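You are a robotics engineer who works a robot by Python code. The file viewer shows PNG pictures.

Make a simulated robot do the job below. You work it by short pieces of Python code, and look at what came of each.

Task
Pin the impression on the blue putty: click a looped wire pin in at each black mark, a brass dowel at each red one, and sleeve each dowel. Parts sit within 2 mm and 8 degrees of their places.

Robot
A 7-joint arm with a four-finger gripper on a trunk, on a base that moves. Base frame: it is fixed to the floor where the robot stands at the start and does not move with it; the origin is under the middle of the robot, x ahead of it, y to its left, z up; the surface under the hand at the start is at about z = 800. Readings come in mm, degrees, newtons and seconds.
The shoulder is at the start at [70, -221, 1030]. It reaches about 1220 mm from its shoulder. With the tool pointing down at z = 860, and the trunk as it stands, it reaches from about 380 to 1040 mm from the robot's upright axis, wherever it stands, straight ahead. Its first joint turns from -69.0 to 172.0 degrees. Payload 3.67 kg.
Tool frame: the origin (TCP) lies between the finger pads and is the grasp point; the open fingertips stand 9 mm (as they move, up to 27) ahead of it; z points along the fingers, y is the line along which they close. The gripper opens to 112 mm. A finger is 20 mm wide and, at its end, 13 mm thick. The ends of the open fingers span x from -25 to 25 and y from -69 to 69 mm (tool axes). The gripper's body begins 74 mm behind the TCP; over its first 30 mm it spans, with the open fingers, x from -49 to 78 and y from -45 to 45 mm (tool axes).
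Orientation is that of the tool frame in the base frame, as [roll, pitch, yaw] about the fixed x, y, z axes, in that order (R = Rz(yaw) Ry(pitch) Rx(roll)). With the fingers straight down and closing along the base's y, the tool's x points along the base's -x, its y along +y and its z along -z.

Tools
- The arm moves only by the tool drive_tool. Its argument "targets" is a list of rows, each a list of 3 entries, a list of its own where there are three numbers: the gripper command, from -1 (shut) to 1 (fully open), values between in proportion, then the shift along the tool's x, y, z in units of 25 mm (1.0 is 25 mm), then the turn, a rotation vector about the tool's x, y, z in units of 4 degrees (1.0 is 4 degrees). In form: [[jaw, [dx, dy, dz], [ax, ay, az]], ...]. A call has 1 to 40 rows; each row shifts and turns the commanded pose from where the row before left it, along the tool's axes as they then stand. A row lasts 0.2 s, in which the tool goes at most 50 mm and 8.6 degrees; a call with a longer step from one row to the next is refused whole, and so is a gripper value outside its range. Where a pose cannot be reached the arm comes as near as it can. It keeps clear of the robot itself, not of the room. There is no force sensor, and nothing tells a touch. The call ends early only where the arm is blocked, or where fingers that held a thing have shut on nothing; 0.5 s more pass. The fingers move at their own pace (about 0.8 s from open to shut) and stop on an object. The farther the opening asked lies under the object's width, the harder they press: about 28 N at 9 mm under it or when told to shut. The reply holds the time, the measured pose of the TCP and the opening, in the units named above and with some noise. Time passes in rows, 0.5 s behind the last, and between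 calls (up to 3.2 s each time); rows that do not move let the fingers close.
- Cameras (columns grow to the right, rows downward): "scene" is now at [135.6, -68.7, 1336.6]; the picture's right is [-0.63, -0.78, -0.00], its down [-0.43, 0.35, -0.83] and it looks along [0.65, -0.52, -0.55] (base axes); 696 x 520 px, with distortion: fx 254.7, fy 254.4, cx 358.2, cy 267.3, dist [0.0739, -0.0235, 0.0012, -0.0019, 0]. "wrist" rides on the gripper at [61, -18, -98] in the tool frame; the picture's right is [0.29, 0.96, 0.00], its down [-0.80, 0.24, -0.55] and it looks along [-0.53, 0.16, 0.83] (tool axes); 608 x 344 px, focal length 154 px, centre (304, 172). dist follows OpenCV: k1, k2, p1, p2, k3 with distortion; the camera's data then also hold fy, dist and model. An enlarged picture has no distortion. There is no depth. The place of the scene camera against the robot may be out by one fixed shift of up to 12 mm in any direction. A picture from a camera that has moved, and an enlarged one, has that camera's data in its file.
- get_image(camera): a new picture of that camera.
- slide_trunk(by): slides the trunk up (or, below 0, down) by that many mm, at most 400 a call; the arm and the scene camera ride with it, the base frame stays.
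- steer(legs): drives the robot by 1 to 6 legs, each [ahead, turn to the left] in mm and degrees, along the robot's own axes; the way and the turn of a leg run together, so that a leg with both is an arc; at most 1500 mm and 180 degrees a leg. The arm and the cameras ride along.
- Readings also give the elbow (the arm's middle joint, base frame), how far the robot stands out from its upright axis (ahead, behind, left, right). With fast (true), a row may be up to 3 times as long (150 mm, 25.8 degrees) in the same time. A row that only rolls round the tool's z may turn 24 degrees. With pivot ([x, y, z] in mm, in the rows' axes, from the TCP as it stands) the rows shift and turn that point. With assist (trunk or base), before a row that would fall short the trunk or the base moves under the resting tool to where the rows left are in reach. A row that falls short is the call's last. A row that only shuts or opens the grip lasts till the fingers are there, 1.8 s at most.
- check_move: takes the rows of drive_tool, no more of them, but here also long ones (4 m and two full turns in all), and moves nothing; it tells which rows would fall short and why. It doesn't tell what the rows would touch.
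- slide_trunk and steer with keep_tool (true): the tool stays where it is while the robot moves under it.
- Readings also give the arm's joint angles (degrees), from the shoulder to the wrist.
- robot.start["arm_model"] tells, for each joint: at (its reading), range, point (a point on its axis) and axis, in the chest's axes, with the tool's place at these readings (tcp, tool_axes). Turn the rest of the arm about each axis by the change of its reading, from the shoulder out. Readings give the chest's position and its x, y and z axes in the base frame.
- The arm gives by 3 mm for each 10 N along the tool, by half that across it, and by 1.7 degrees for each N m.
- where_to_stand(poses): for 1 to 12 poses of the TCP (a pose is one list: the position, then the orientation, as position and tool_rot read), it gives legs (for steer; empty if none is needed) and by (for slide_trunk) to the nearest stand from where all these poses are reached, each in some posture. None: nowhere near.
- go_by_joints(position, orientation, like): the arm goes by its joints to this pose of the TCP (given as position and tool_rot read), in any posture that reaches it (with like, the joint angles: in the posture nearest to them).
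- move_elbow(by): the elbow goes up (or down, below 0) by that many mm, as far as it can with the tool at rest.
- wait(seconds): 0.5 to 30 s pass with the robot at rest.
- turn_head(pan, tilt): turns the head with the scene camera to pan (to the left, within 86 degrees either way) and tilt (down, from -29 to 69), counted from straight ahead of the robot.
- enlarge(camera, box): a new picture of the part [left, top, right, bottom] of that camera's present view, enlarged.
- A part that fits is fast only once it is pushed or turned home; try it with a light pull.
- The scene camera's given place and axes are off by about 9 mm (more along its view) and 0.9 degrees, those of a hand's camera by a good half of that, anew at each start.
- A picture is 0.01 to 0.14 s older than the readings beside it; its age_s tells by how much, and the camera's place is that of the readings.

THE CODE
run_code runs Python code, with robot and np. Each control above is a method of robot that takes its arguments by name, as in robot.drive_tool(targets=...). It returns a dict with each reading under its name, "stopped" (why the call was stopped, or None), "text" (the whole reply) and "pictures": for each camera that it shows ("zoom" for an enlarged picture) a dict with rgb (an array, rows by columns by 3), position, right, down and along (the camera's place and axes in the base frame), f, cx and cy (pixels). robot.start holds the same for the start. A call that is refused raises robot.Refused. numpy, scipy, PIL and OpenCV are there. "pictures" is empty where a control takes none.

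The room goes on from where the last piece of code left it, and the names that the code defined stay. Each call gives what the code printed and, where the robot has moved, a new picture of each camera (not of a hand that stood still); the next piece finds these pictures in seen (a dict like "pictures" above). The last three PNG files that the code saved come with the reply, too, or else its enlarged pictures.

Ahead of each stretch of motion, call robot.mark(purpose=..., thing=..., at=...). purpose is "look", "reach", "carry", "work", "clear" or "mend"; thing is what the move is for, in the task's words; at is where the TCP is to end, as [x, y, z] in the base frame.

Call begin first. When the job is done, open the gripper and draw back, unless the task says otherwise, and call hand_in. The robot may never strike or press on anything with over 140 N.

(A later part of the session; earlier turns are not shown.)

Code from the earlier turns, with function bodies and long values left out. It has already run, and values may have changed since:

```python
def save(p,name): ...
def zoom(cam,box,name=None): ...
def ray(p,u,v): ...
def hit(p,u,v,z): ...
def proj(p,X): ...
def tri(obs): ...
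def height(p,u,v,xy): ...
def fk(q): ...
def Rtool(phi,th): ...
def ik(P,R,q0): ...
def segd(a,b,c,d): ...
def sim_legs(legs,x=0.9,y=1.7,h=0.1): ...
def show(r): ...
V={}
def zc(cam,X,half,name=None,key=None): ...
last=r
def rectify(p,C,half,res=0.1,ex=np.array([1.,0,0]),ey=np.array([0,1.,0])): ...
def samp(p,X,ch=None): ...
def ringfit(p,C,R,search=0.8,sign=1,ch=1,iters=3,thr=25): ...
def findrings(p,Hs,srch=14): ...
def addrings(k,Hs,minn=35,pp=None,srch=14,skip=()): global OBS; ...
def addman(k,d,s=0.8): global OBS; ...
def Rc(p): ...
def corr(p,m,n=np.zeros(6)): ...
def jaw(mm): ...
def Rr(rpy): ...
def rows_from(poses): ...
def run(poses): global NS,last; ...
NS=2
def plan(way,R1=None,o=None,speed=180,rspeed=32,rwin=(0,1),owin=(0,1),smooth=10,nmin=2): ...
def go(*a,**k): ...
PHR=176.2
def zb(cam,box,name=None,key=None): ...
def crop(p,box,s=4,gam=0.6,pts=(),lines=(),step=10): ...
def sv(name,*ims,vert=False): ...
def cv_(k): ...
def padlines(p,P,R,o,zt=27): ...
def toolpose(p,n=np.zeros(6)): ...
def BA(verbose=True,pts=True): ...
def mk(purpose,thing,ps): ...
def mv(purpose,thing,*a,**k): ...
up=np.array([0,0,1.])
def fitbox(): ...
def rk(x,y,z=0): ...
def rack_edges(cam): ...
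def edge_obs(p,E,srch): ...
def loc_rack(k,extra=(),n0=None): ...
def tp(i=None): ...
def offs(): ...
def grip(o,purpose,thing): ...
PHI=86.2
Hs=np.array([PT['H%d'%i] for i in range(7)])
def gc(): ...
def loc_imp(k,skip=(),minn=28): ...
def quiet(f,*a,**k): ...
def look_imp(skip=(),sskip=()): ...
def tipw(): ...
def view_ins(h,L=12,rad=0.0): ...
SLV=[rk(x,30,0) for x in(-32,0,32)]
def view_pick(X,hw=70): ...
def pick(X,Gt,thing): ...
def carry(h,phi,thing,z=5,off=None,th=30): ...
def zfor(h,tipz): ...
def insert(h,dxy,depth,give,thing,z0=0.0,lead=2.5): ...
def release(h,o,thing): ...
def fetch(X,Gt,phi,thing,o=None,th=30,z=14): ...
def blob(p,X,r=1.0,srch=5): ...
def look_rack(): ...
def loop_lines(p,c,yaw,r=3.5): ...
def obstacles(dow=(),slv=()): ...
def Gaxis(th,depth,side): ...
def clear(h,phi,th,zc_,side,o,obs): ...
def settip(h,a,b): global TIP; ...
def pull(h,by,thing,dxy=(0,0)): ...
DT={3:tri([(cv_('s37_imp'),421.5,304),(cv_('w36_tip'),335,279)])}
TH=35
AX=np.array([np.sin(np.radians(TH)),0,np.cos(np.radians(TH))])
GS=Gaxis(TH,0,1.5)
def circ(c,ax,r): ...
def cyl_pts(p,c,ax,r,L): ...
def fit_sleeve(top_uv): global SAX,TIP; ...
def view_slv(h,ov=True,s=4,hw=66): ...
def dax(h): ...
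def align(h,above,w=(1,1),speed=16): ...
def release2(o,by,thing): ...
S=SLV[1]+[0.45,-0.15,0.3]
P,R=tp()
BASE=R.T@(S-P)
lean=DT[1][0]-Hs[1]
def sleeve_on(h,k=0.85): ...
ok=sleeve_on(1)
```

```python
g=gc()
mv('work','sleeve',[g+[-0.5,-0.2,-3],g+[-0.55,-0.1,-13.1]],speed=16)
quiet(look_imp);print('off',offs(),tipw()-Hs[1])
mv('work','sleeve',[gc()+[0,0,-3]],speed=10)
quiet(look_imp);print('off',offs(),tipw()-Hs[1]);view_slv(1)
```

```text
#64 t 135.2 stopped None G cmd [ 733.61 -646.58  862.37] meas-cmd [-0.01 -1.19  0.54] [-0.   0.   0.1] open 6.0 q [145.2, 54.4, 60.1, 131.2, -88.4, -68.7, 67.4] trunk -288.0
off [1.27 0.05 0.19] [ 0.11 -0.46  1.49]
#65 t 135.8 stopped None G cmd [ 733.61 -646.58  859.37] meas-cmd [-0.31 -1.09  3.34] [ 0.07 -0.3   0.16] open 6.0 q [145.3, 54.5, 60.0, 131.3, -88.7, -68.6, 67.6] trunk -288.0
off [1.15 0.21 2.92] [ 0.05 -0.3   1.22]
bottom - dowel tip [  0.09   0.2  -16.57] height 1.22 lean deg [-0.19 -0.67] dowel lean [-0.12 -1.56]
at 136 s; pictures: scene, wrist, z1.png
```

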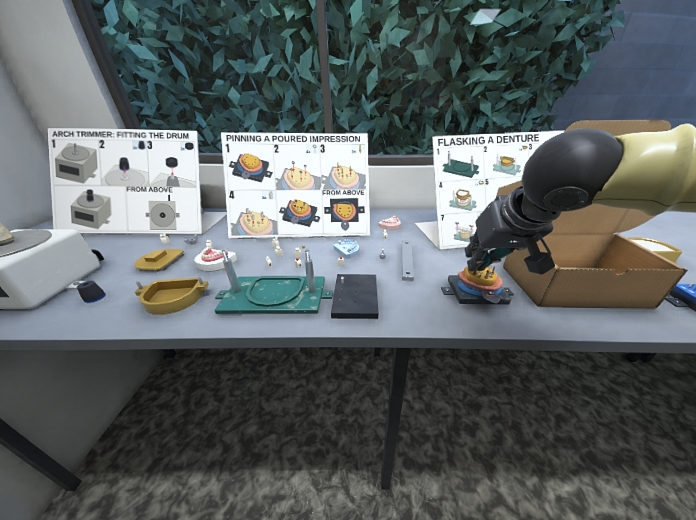

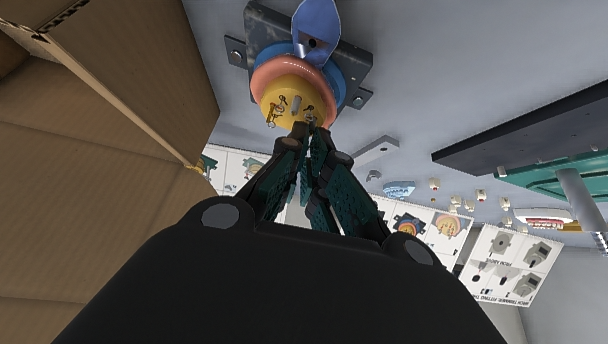

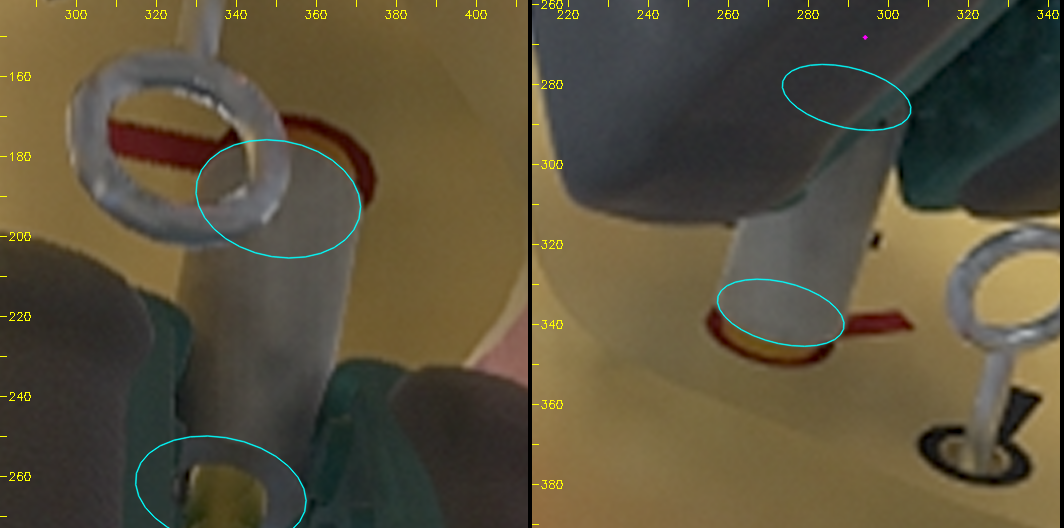

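```python
release2(13.5,2.6,'sleeve');i_rel=NS
assert last['opening']>11
OFFR=np.array([0.1,-0.2,-0.5])
fetch(SLV[2]+6.4*up,GS,PHR,'sleeve',th=TH,z=15)
k='s%d_imp'%NS;kw='w%d_tip'%i_rel
zb('scene',[448,240,516,291],None,k);quiet(loc_imp,k);print(k,kw)
sv('z1.png',crop(V[k],[230,230,500,410],3,0.9,pts=[proj(cv_(k),DT[h][0]) for h in(1,3,5)]),view_pick([SLV[2],SLV[2]+13*up])[0])
```

```text
#66 t 136.7 stopped None G cmd [ 733.61 -646.58  861.97] meas-cmd [ 0.29 -1.69 -0.06] [ 0.08 -0.2   0.16] open 14.0 q [145.3, 54.5, 59.9, 131.3, -88.7, -68.5, 67.6] trunk -288.0
after release off [ 1.35 -0.08 -0.82]
#67 t 140.0 stopped None G cmd [ 767.29 -376.46  840.41] meas-cmd [ 0.11 -1.17 -0.19] [-0.16  0.11 -0.01] open 14.0 q [140.5, 19.7, 67.0, 121.7, -86.5, -64.9, 94.2] trunk -288.0
holes 3 w67_rack n [-0.26  0.24 -0.85 -0.01  0.    0.02] inl 68 / 82 med 0.41
off [-0.01 -0.72 -0.62]
s67_imp w66_tip
at 140 s; pictures: scene, wrist, z1.png
```

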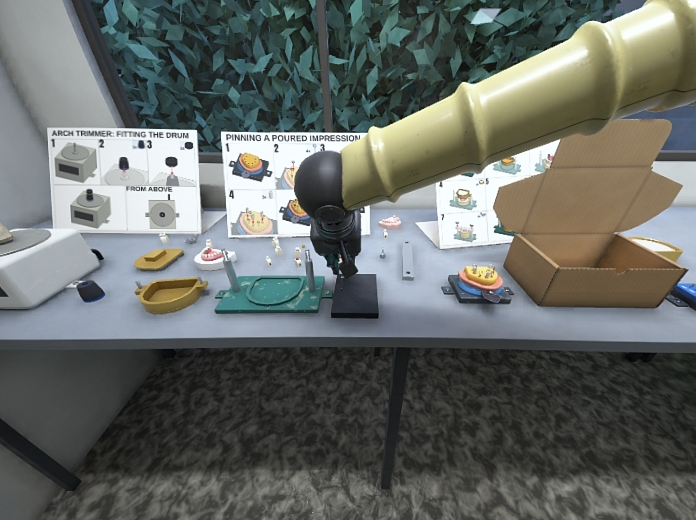

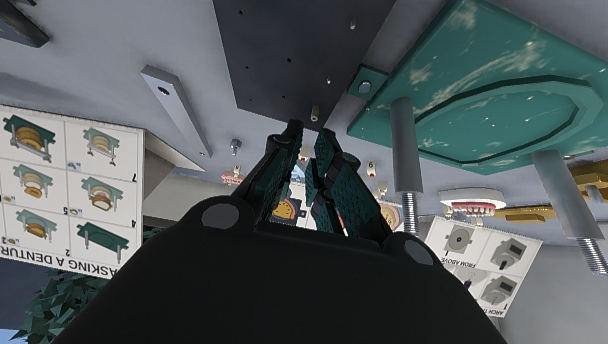

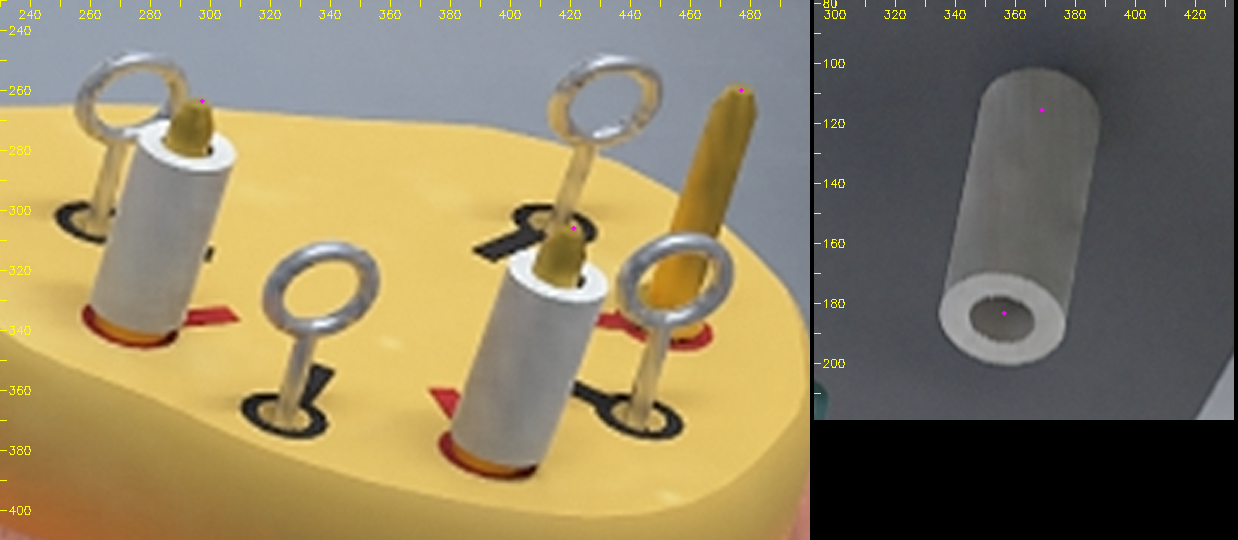

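```python
S=SLV[2]+[0.25,-0.1,0.2]
pick(S+[0,0,6.0],GS,'sleeve')
P,R=tp();BASE=R.T@(S-P);print('base in tool',BASE,GS+6.2*AX)
sv('z2.png',view_pick([S,S+13*up])[0])
if np.linalg.norm(BASE-(GS+6.2*AX))<2.6 and 5<last['opening']<7:
    TIP=BASE-[0,0,0.5];TIP[1]=0.1;SAX=AX.copy()
    lean=DT[5][0]-Hs[5];lean[2]=0
    carry(5,PHR,'sleeve',z=23.5,off=np.array([1.1,0.1,-0.5])-lean,th=TH);look_imp();view_slv(5,hw=74)
```

```text
#68 t 141.6 stopped None G cmd [ 767.66 -376.03  825.32] meas-cmd [0.34 0.9  0.29] [-0.16  0.11 -0.01] open 6.3 q [140.0, 19.0, 66.0, 122.3, -87.9, -64.0, 95.7] trunk -288.0
holes 2 w68_rack n [-1.39  0.37 -0.38 -0.   -0.    0.01] inl 61 / 62 med 0.41
off [ 0.24  0.21 -0.83]
base in tool [27.23 -0.91 32.51] [27.33  0.   32.94]
#69 t 145.7 stopped None G cmd [ 733.45 -682.31  883.22] meas-cmd [ 1.35 -0.73  0.79] [-0.08  0.01 -0.06] open 6.3 q [147.3, 57.4, 59.6, 129.2, -86.6, -71.3, 63.8] trunk -288.0
w69_imp [(2.64, 48), (3.17, 21), (2.67, 50), (3.11, 32), (2.66, 52), (3.04, 39), (2.68, 30)]
  n [ 0.7   1.6  -1.16  0.   -0.02  0.02] rings 6 rms 1.14
s69_imp [(2.68, 31), (3.05, 36), (2.67, 52), (3.06, 36), (2.67, 48), (3.0, 24), (2.69, 39)]
  n [ 0.01  0.02  0.   -0.   -0.    0.  ] rings 6 rms 0.25
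off [ 1.72  0.73 -0.23]
bottom - dowel tip [0.61 0.65 5.48] height 23.77 lean deg [ 0.05 -0.08] dowel lean [ 2.14 -1.24]
at 146 s; pictures: scene, wrist, z2.png, z1.png
```

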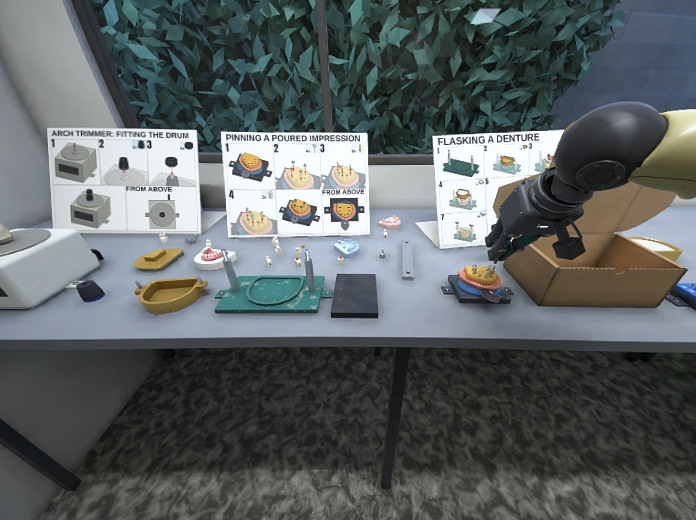

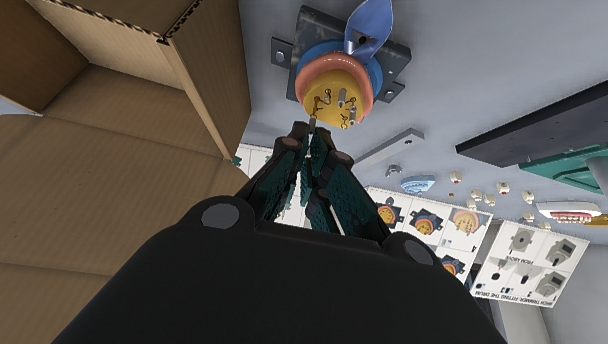

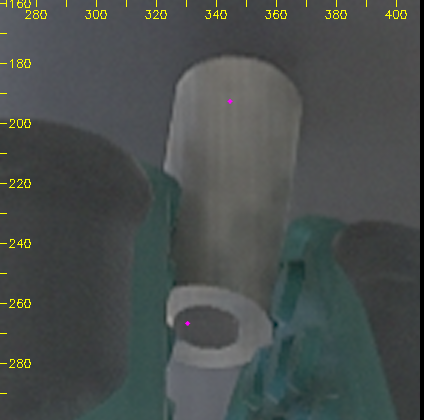

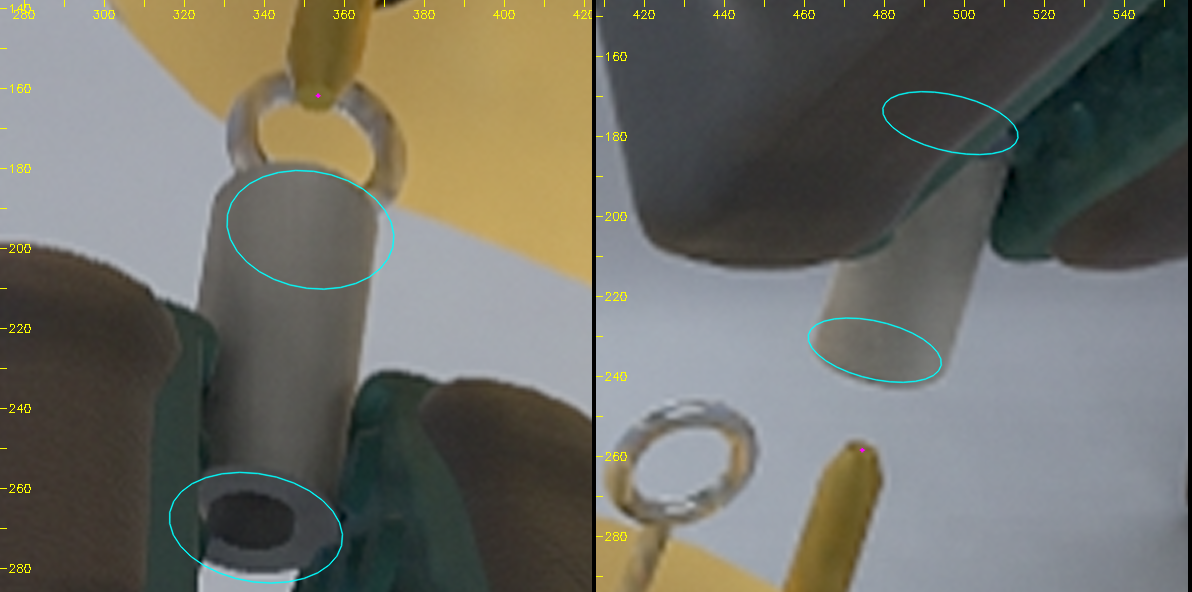

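```python
fit_sleeve([336.3,268])
DT[5]=tri([(cv_('s49_imp'),476.3,260.3),(cv_('w48_tip'),334.7,261.3),(cv_('w69_tip'),353.3,162.5),(cv_('s69_imp'),473.8,258)]);print(DT[5][0]-Hs[5],DT[5][1])
view_slv(5)
align(5,1.3,(0.5,1))
view_slv(5)
```

```text
TIP [27.29 -0.46 32.64] r 2.97 med 0.03
[ 0.77 -0.38 18.26] [0.09, 0.03, 0.04, 0.07]
bottom - dowel tip [0.79 0.06 4.95] height 23.21 lean deg [0.45 1.5 ] dowel lean [ 2.45 -1.21]
#70 t 146.6 stopped None G cmd [ 732.87 -682.91  879.59] meas-cmd [-1.64  0.87 -0.07] [-0.13 -0.26  0.09] open 6.3 q [146.9, 58.5, 59.7, 129.0, -85.4, -70.2, 63.5] trunk -288.0
off [ 1.15  0.74 -0.12]
bottom - dowel tip [-0.46 -0.05  1.42] height 19.68 lean deg [ 1.01 -0.9 ] dowel lean [ 2.45 -1.21]
at 147 s; pictures: scene, wrist, z1.png
```

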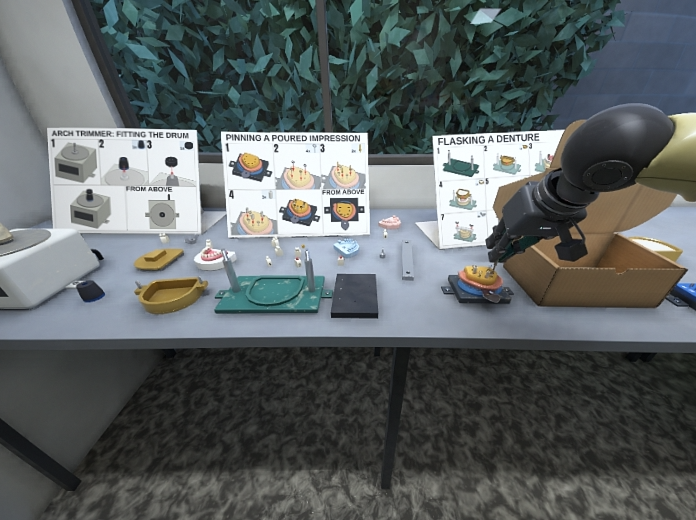

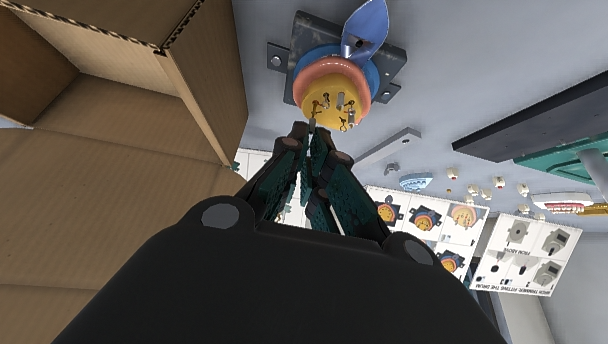

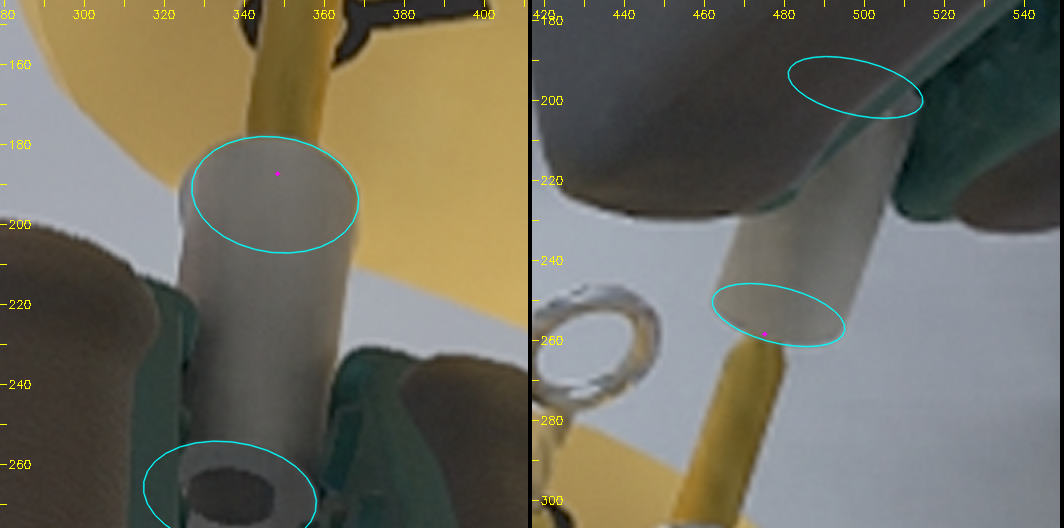

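```python
g=gc()
mv('work','sleeve',[g+[0.3,0,-0.8],g+[0.2,0.05,-5.5]],speed=12)
quiet(look_imp);e=tipw()-DT[5][0];print('off',offs(),e)
if e[2]<-2.6:
    t=tipw()-Hs[5];g=gc();c=np.clip(np.array([0.15,-0.1])-t[:2],-0.8,0.8)
    mv('work','sleeve',[g+[c[0]*.6,c[1]*.6,-4],[g[0]+c[0],g[1]+c[1],zfor(5,1.2)-2.5]],speed=16)
    quiet(look_imp);print('off',offs(),tipw()-Hs[5])
view_slv(5)
```

```text
#71 t 147.6 stopped None G cmd [ 733.07 -682.86  874.09] meas-cmd [-0.04 -0.88  1.23] [-0.13 -0.26  0.09] open 6.3 q [146.7, 58.6, 59.3, 129.3, -86.0, -69.9, 63.8] trunk -288.0
off [1.44 0.42 0.18] [ 0.02 -0.32 -3.79]
#72 t 149.3 stopped None G cmd [ 732.43 -682.26  858.49] meas-cmd [-0.6  -0.39  2.83] [-0.12 -0.16  0.09] open 6.3 q [145.3, 59.1, 59.5, 130.2, -87.5, -69.5, 64.7] trunk -288.0
off [1.27 0.03 2.42] [-0.02 -0.49  1.12]
bottom - dowel tip [ -0.79  -0.11 -17.15] height 1.12 lean deg [ 1.05 -0.93] dowel lean [ 2.45 -1.21]
at 149 s; pictures: scene, wrist, z1.png
```

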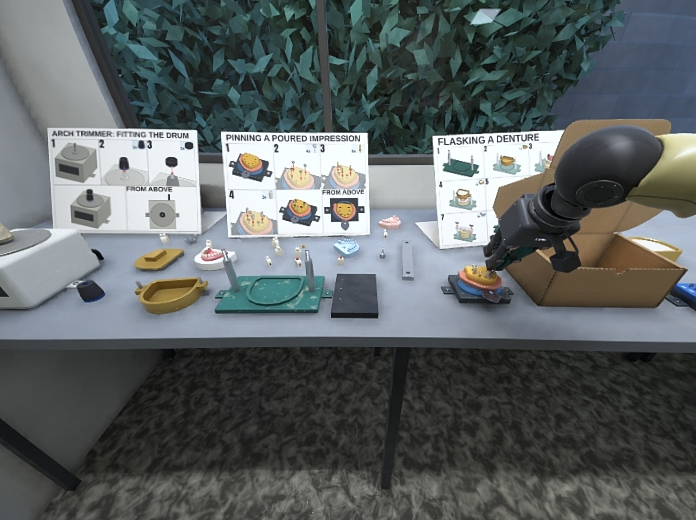

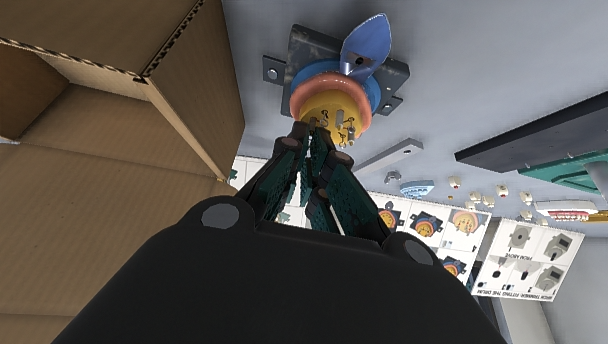

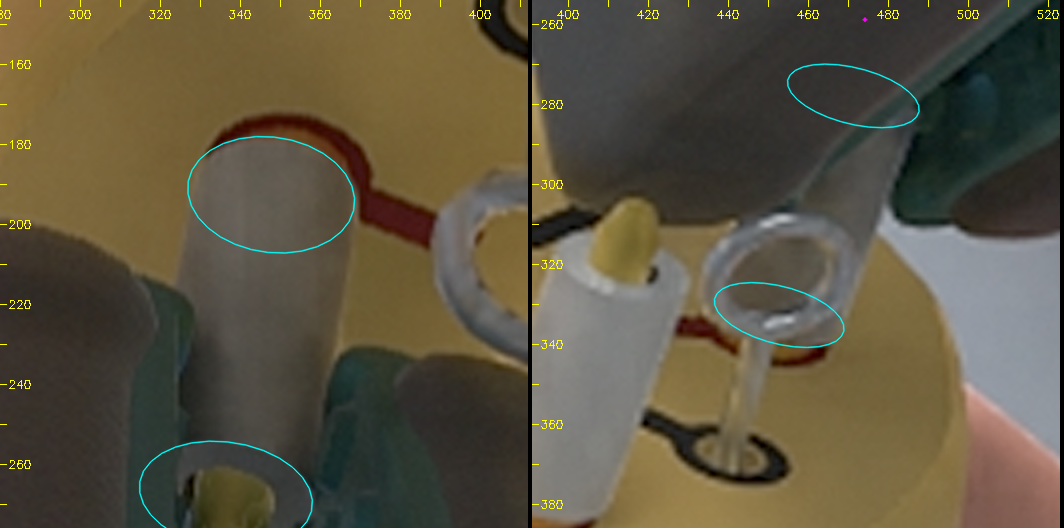

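```python
release2(13.5,2.2,'sleeve');i_rel=NS
assert last['opening']>11
g=gc();ps=plan([g+[0,0,60],[712,-645,965]],None,112,speed=130,owin=(0.6,1))
print(robot.check_move(targets=rows_from(ps))['text'])
mk('clear','sleeve',ps);run(ps)
ks,kw='s%d_imp'%NS,'w%d_imp'%NS
zb('scene',[448,240,516,291],None,ks);zc('wrist',Hs.mean(0)+6*up,50,None,kw)
loc_imp(ks);loc_imp(kw)
def ov(k):
    p=cv_(k);return [loop_lines(p,Hs[h]+10*up,PHI,3.05) for h in(0,2,4,6)]+[proj(p,circ(Hs[h]+14.3*up,up,3)) for h in(1,3,5)]
sv('z1.png',crop(V[ks],[230,230,510,410],3.5,0.9,lines=ov(ks)))
sv('z2.png',crop(V[kw],[150,40,460,310],3,0.8,lines=ov(kw)))
zb('scene',[110,110,696,350],'z3.png');
```

```text
#73 t 150.0 stopped None G cmd [ 732.43 -682.26  860.69] meas-cmd [ 0.8  -1.09  0.23] [-0.02  0.03  0.24] open 13.9 q [145.3, 59.1, 59.4, 130.1, -87.3, -69.5, 64.5] trunk -288.0
after release off [ 2.41 -0.57 -0.28]
every row is in reach
#74 t 152.1 stopped None G cmd [ 712. -645.  965.] meas-cmd [ 0.83 -1.45  0.92] [ 0.14 -0.09  0.25] open 111.8 q [151.4, 54.0, 65.0, 125.2, -76.2, -74.8, 63.3] trunk -288.0
s74_imp [(2.65, 31), (3.05, 36), (2.66, 52), (3.05, 37), (2.67, 49), (3.08, 27), (2.67, 38)]
  n [ 0.09  0.08 -0.04  0.   -0.    0.  ] rings 6 rms 0.36
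w74_imp [(2.67, 33), (3.12, 31), (2.68, 49), (3.14, 36), (2.68, 50), (3.15, 31), (2.67, 36)]
  n [ 0.48  1.55 -1.58  0.02 -0.01 -0.01] rings 7 rms 1.36
at 152 s; pictures: scene, wrist, z1.png, z2.png, z3.png
```

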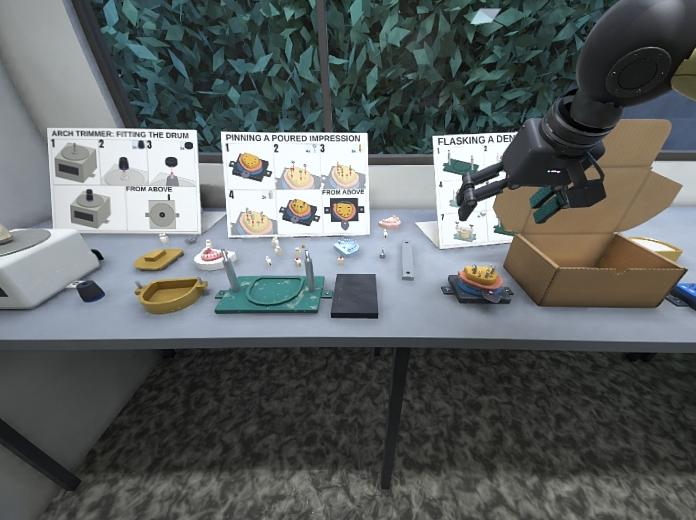

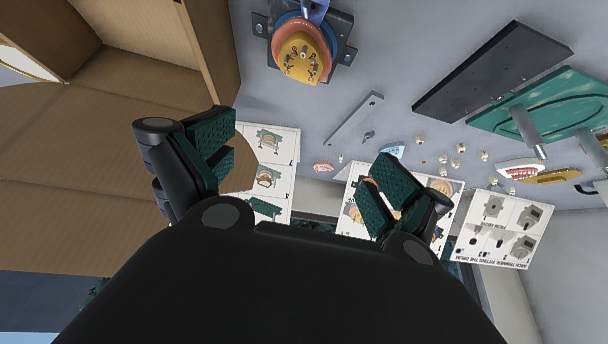

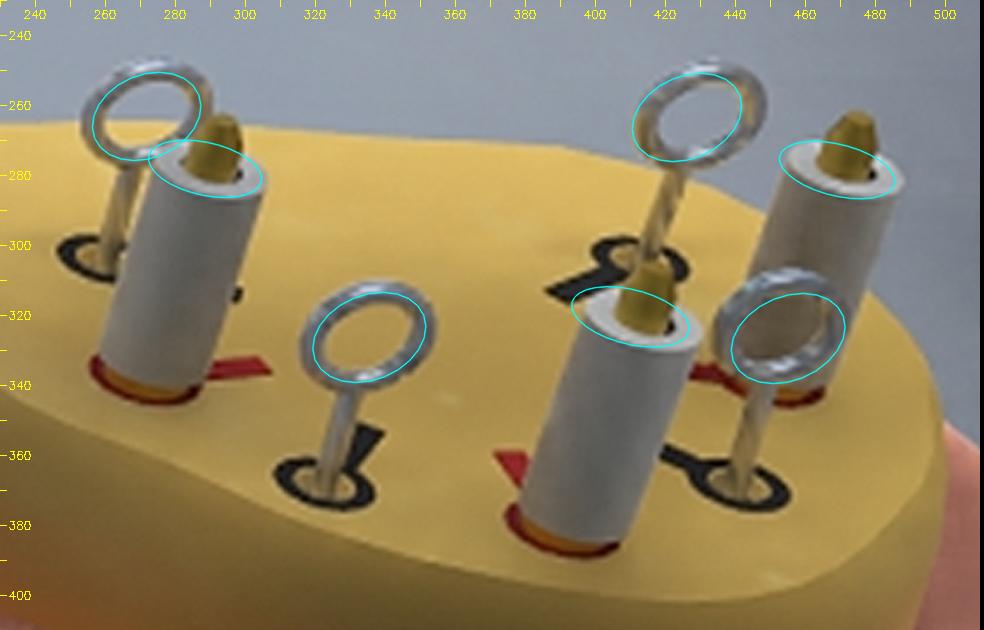

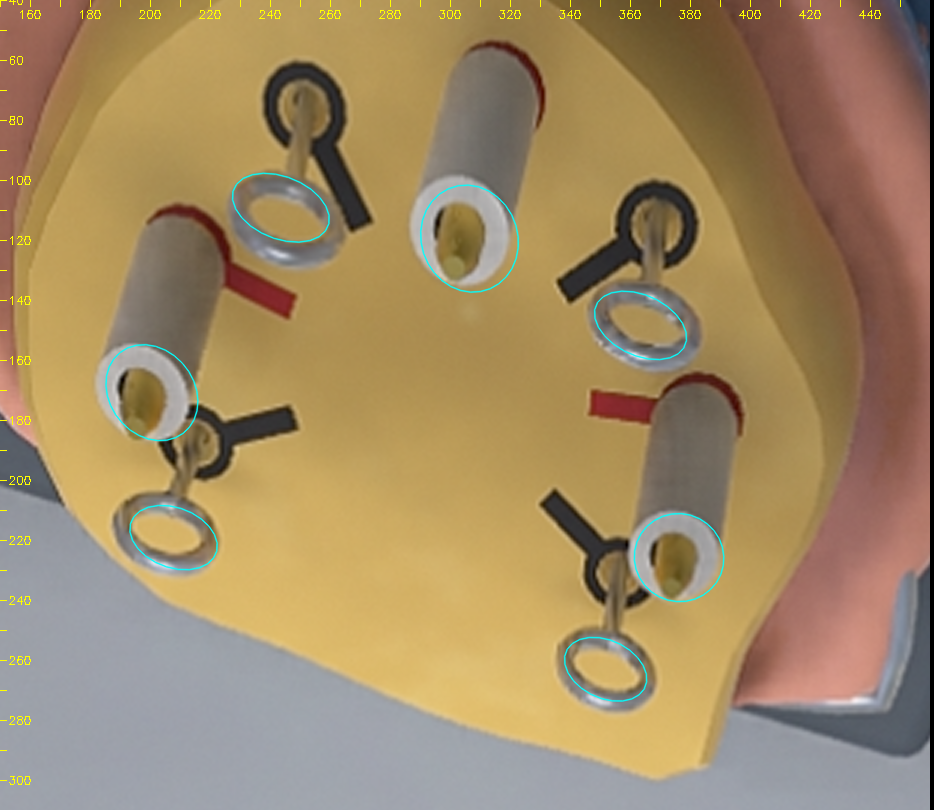

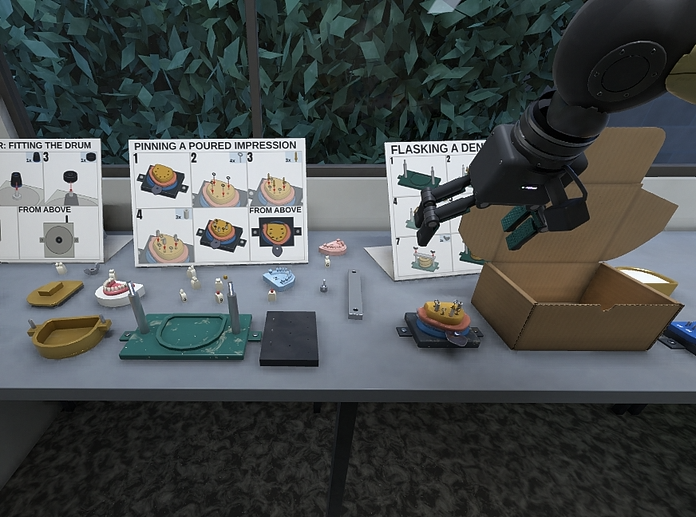

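```python
A,B=cv_(ks),cv_(kw)
for h,a,b in [(0,(272,262.7),(352,263)),(2,(335,326),(364.7,148.7)),(4,(452.5,323.5),(245.7,113.5)),(6,(429.7,262.7),(205.5,217.5))]:
    X,e=tri([(A,*a),(B,*b)]);d=X-Hs[h];print('pin',h,d,e,'lean at most',np.degrees(np.arctan2(np.hypot(*d[:2]),d[2]+1)).round(1))
for h,a,b in [(1,(290.2,278.5),(374,225.5)),(3,(413.6,321.8),(303,116.5)),(5,(472,278.5),(197.7,170.5))]:
    X,e=tri([(A,*a),(B,*b)]);d=X-Hs[h];print('sleeve',h,d,e,'lean at most',np.degrees(np.arctan2(np.hypot(*d[:2]),d[2])).round(1))
```

```text
pin 0 [-0.12  0.05 10.19] [0.0, 0.0] lean at most 0.7
pin 2 [-0.15  0.23 10.22] [0.04, 0.04] lean at most 1.4
pin 4 [ 0.32  0.52 10.55] [0.01, 0.01] lean at most 3.0
pin 6 [-0.49 -0.41 10.45] [0.04, 0.04] lean at most 3.2
sleeve 1 [ 0.13 -0.44 14.11] [0.02, 0.02] lean at most 1.9
sleeve 3 [-0.23 -0.68 14.08] [0.02, 0.02] lean at most 2.9
sleeve 5 [ 0.01 -0.57 14.29] [0.04, 0.04] lean at most 2.3
at 152 s; pictures: none, as the robot has not moved
```

Request:
hand_in()

```text
Handed in.
```

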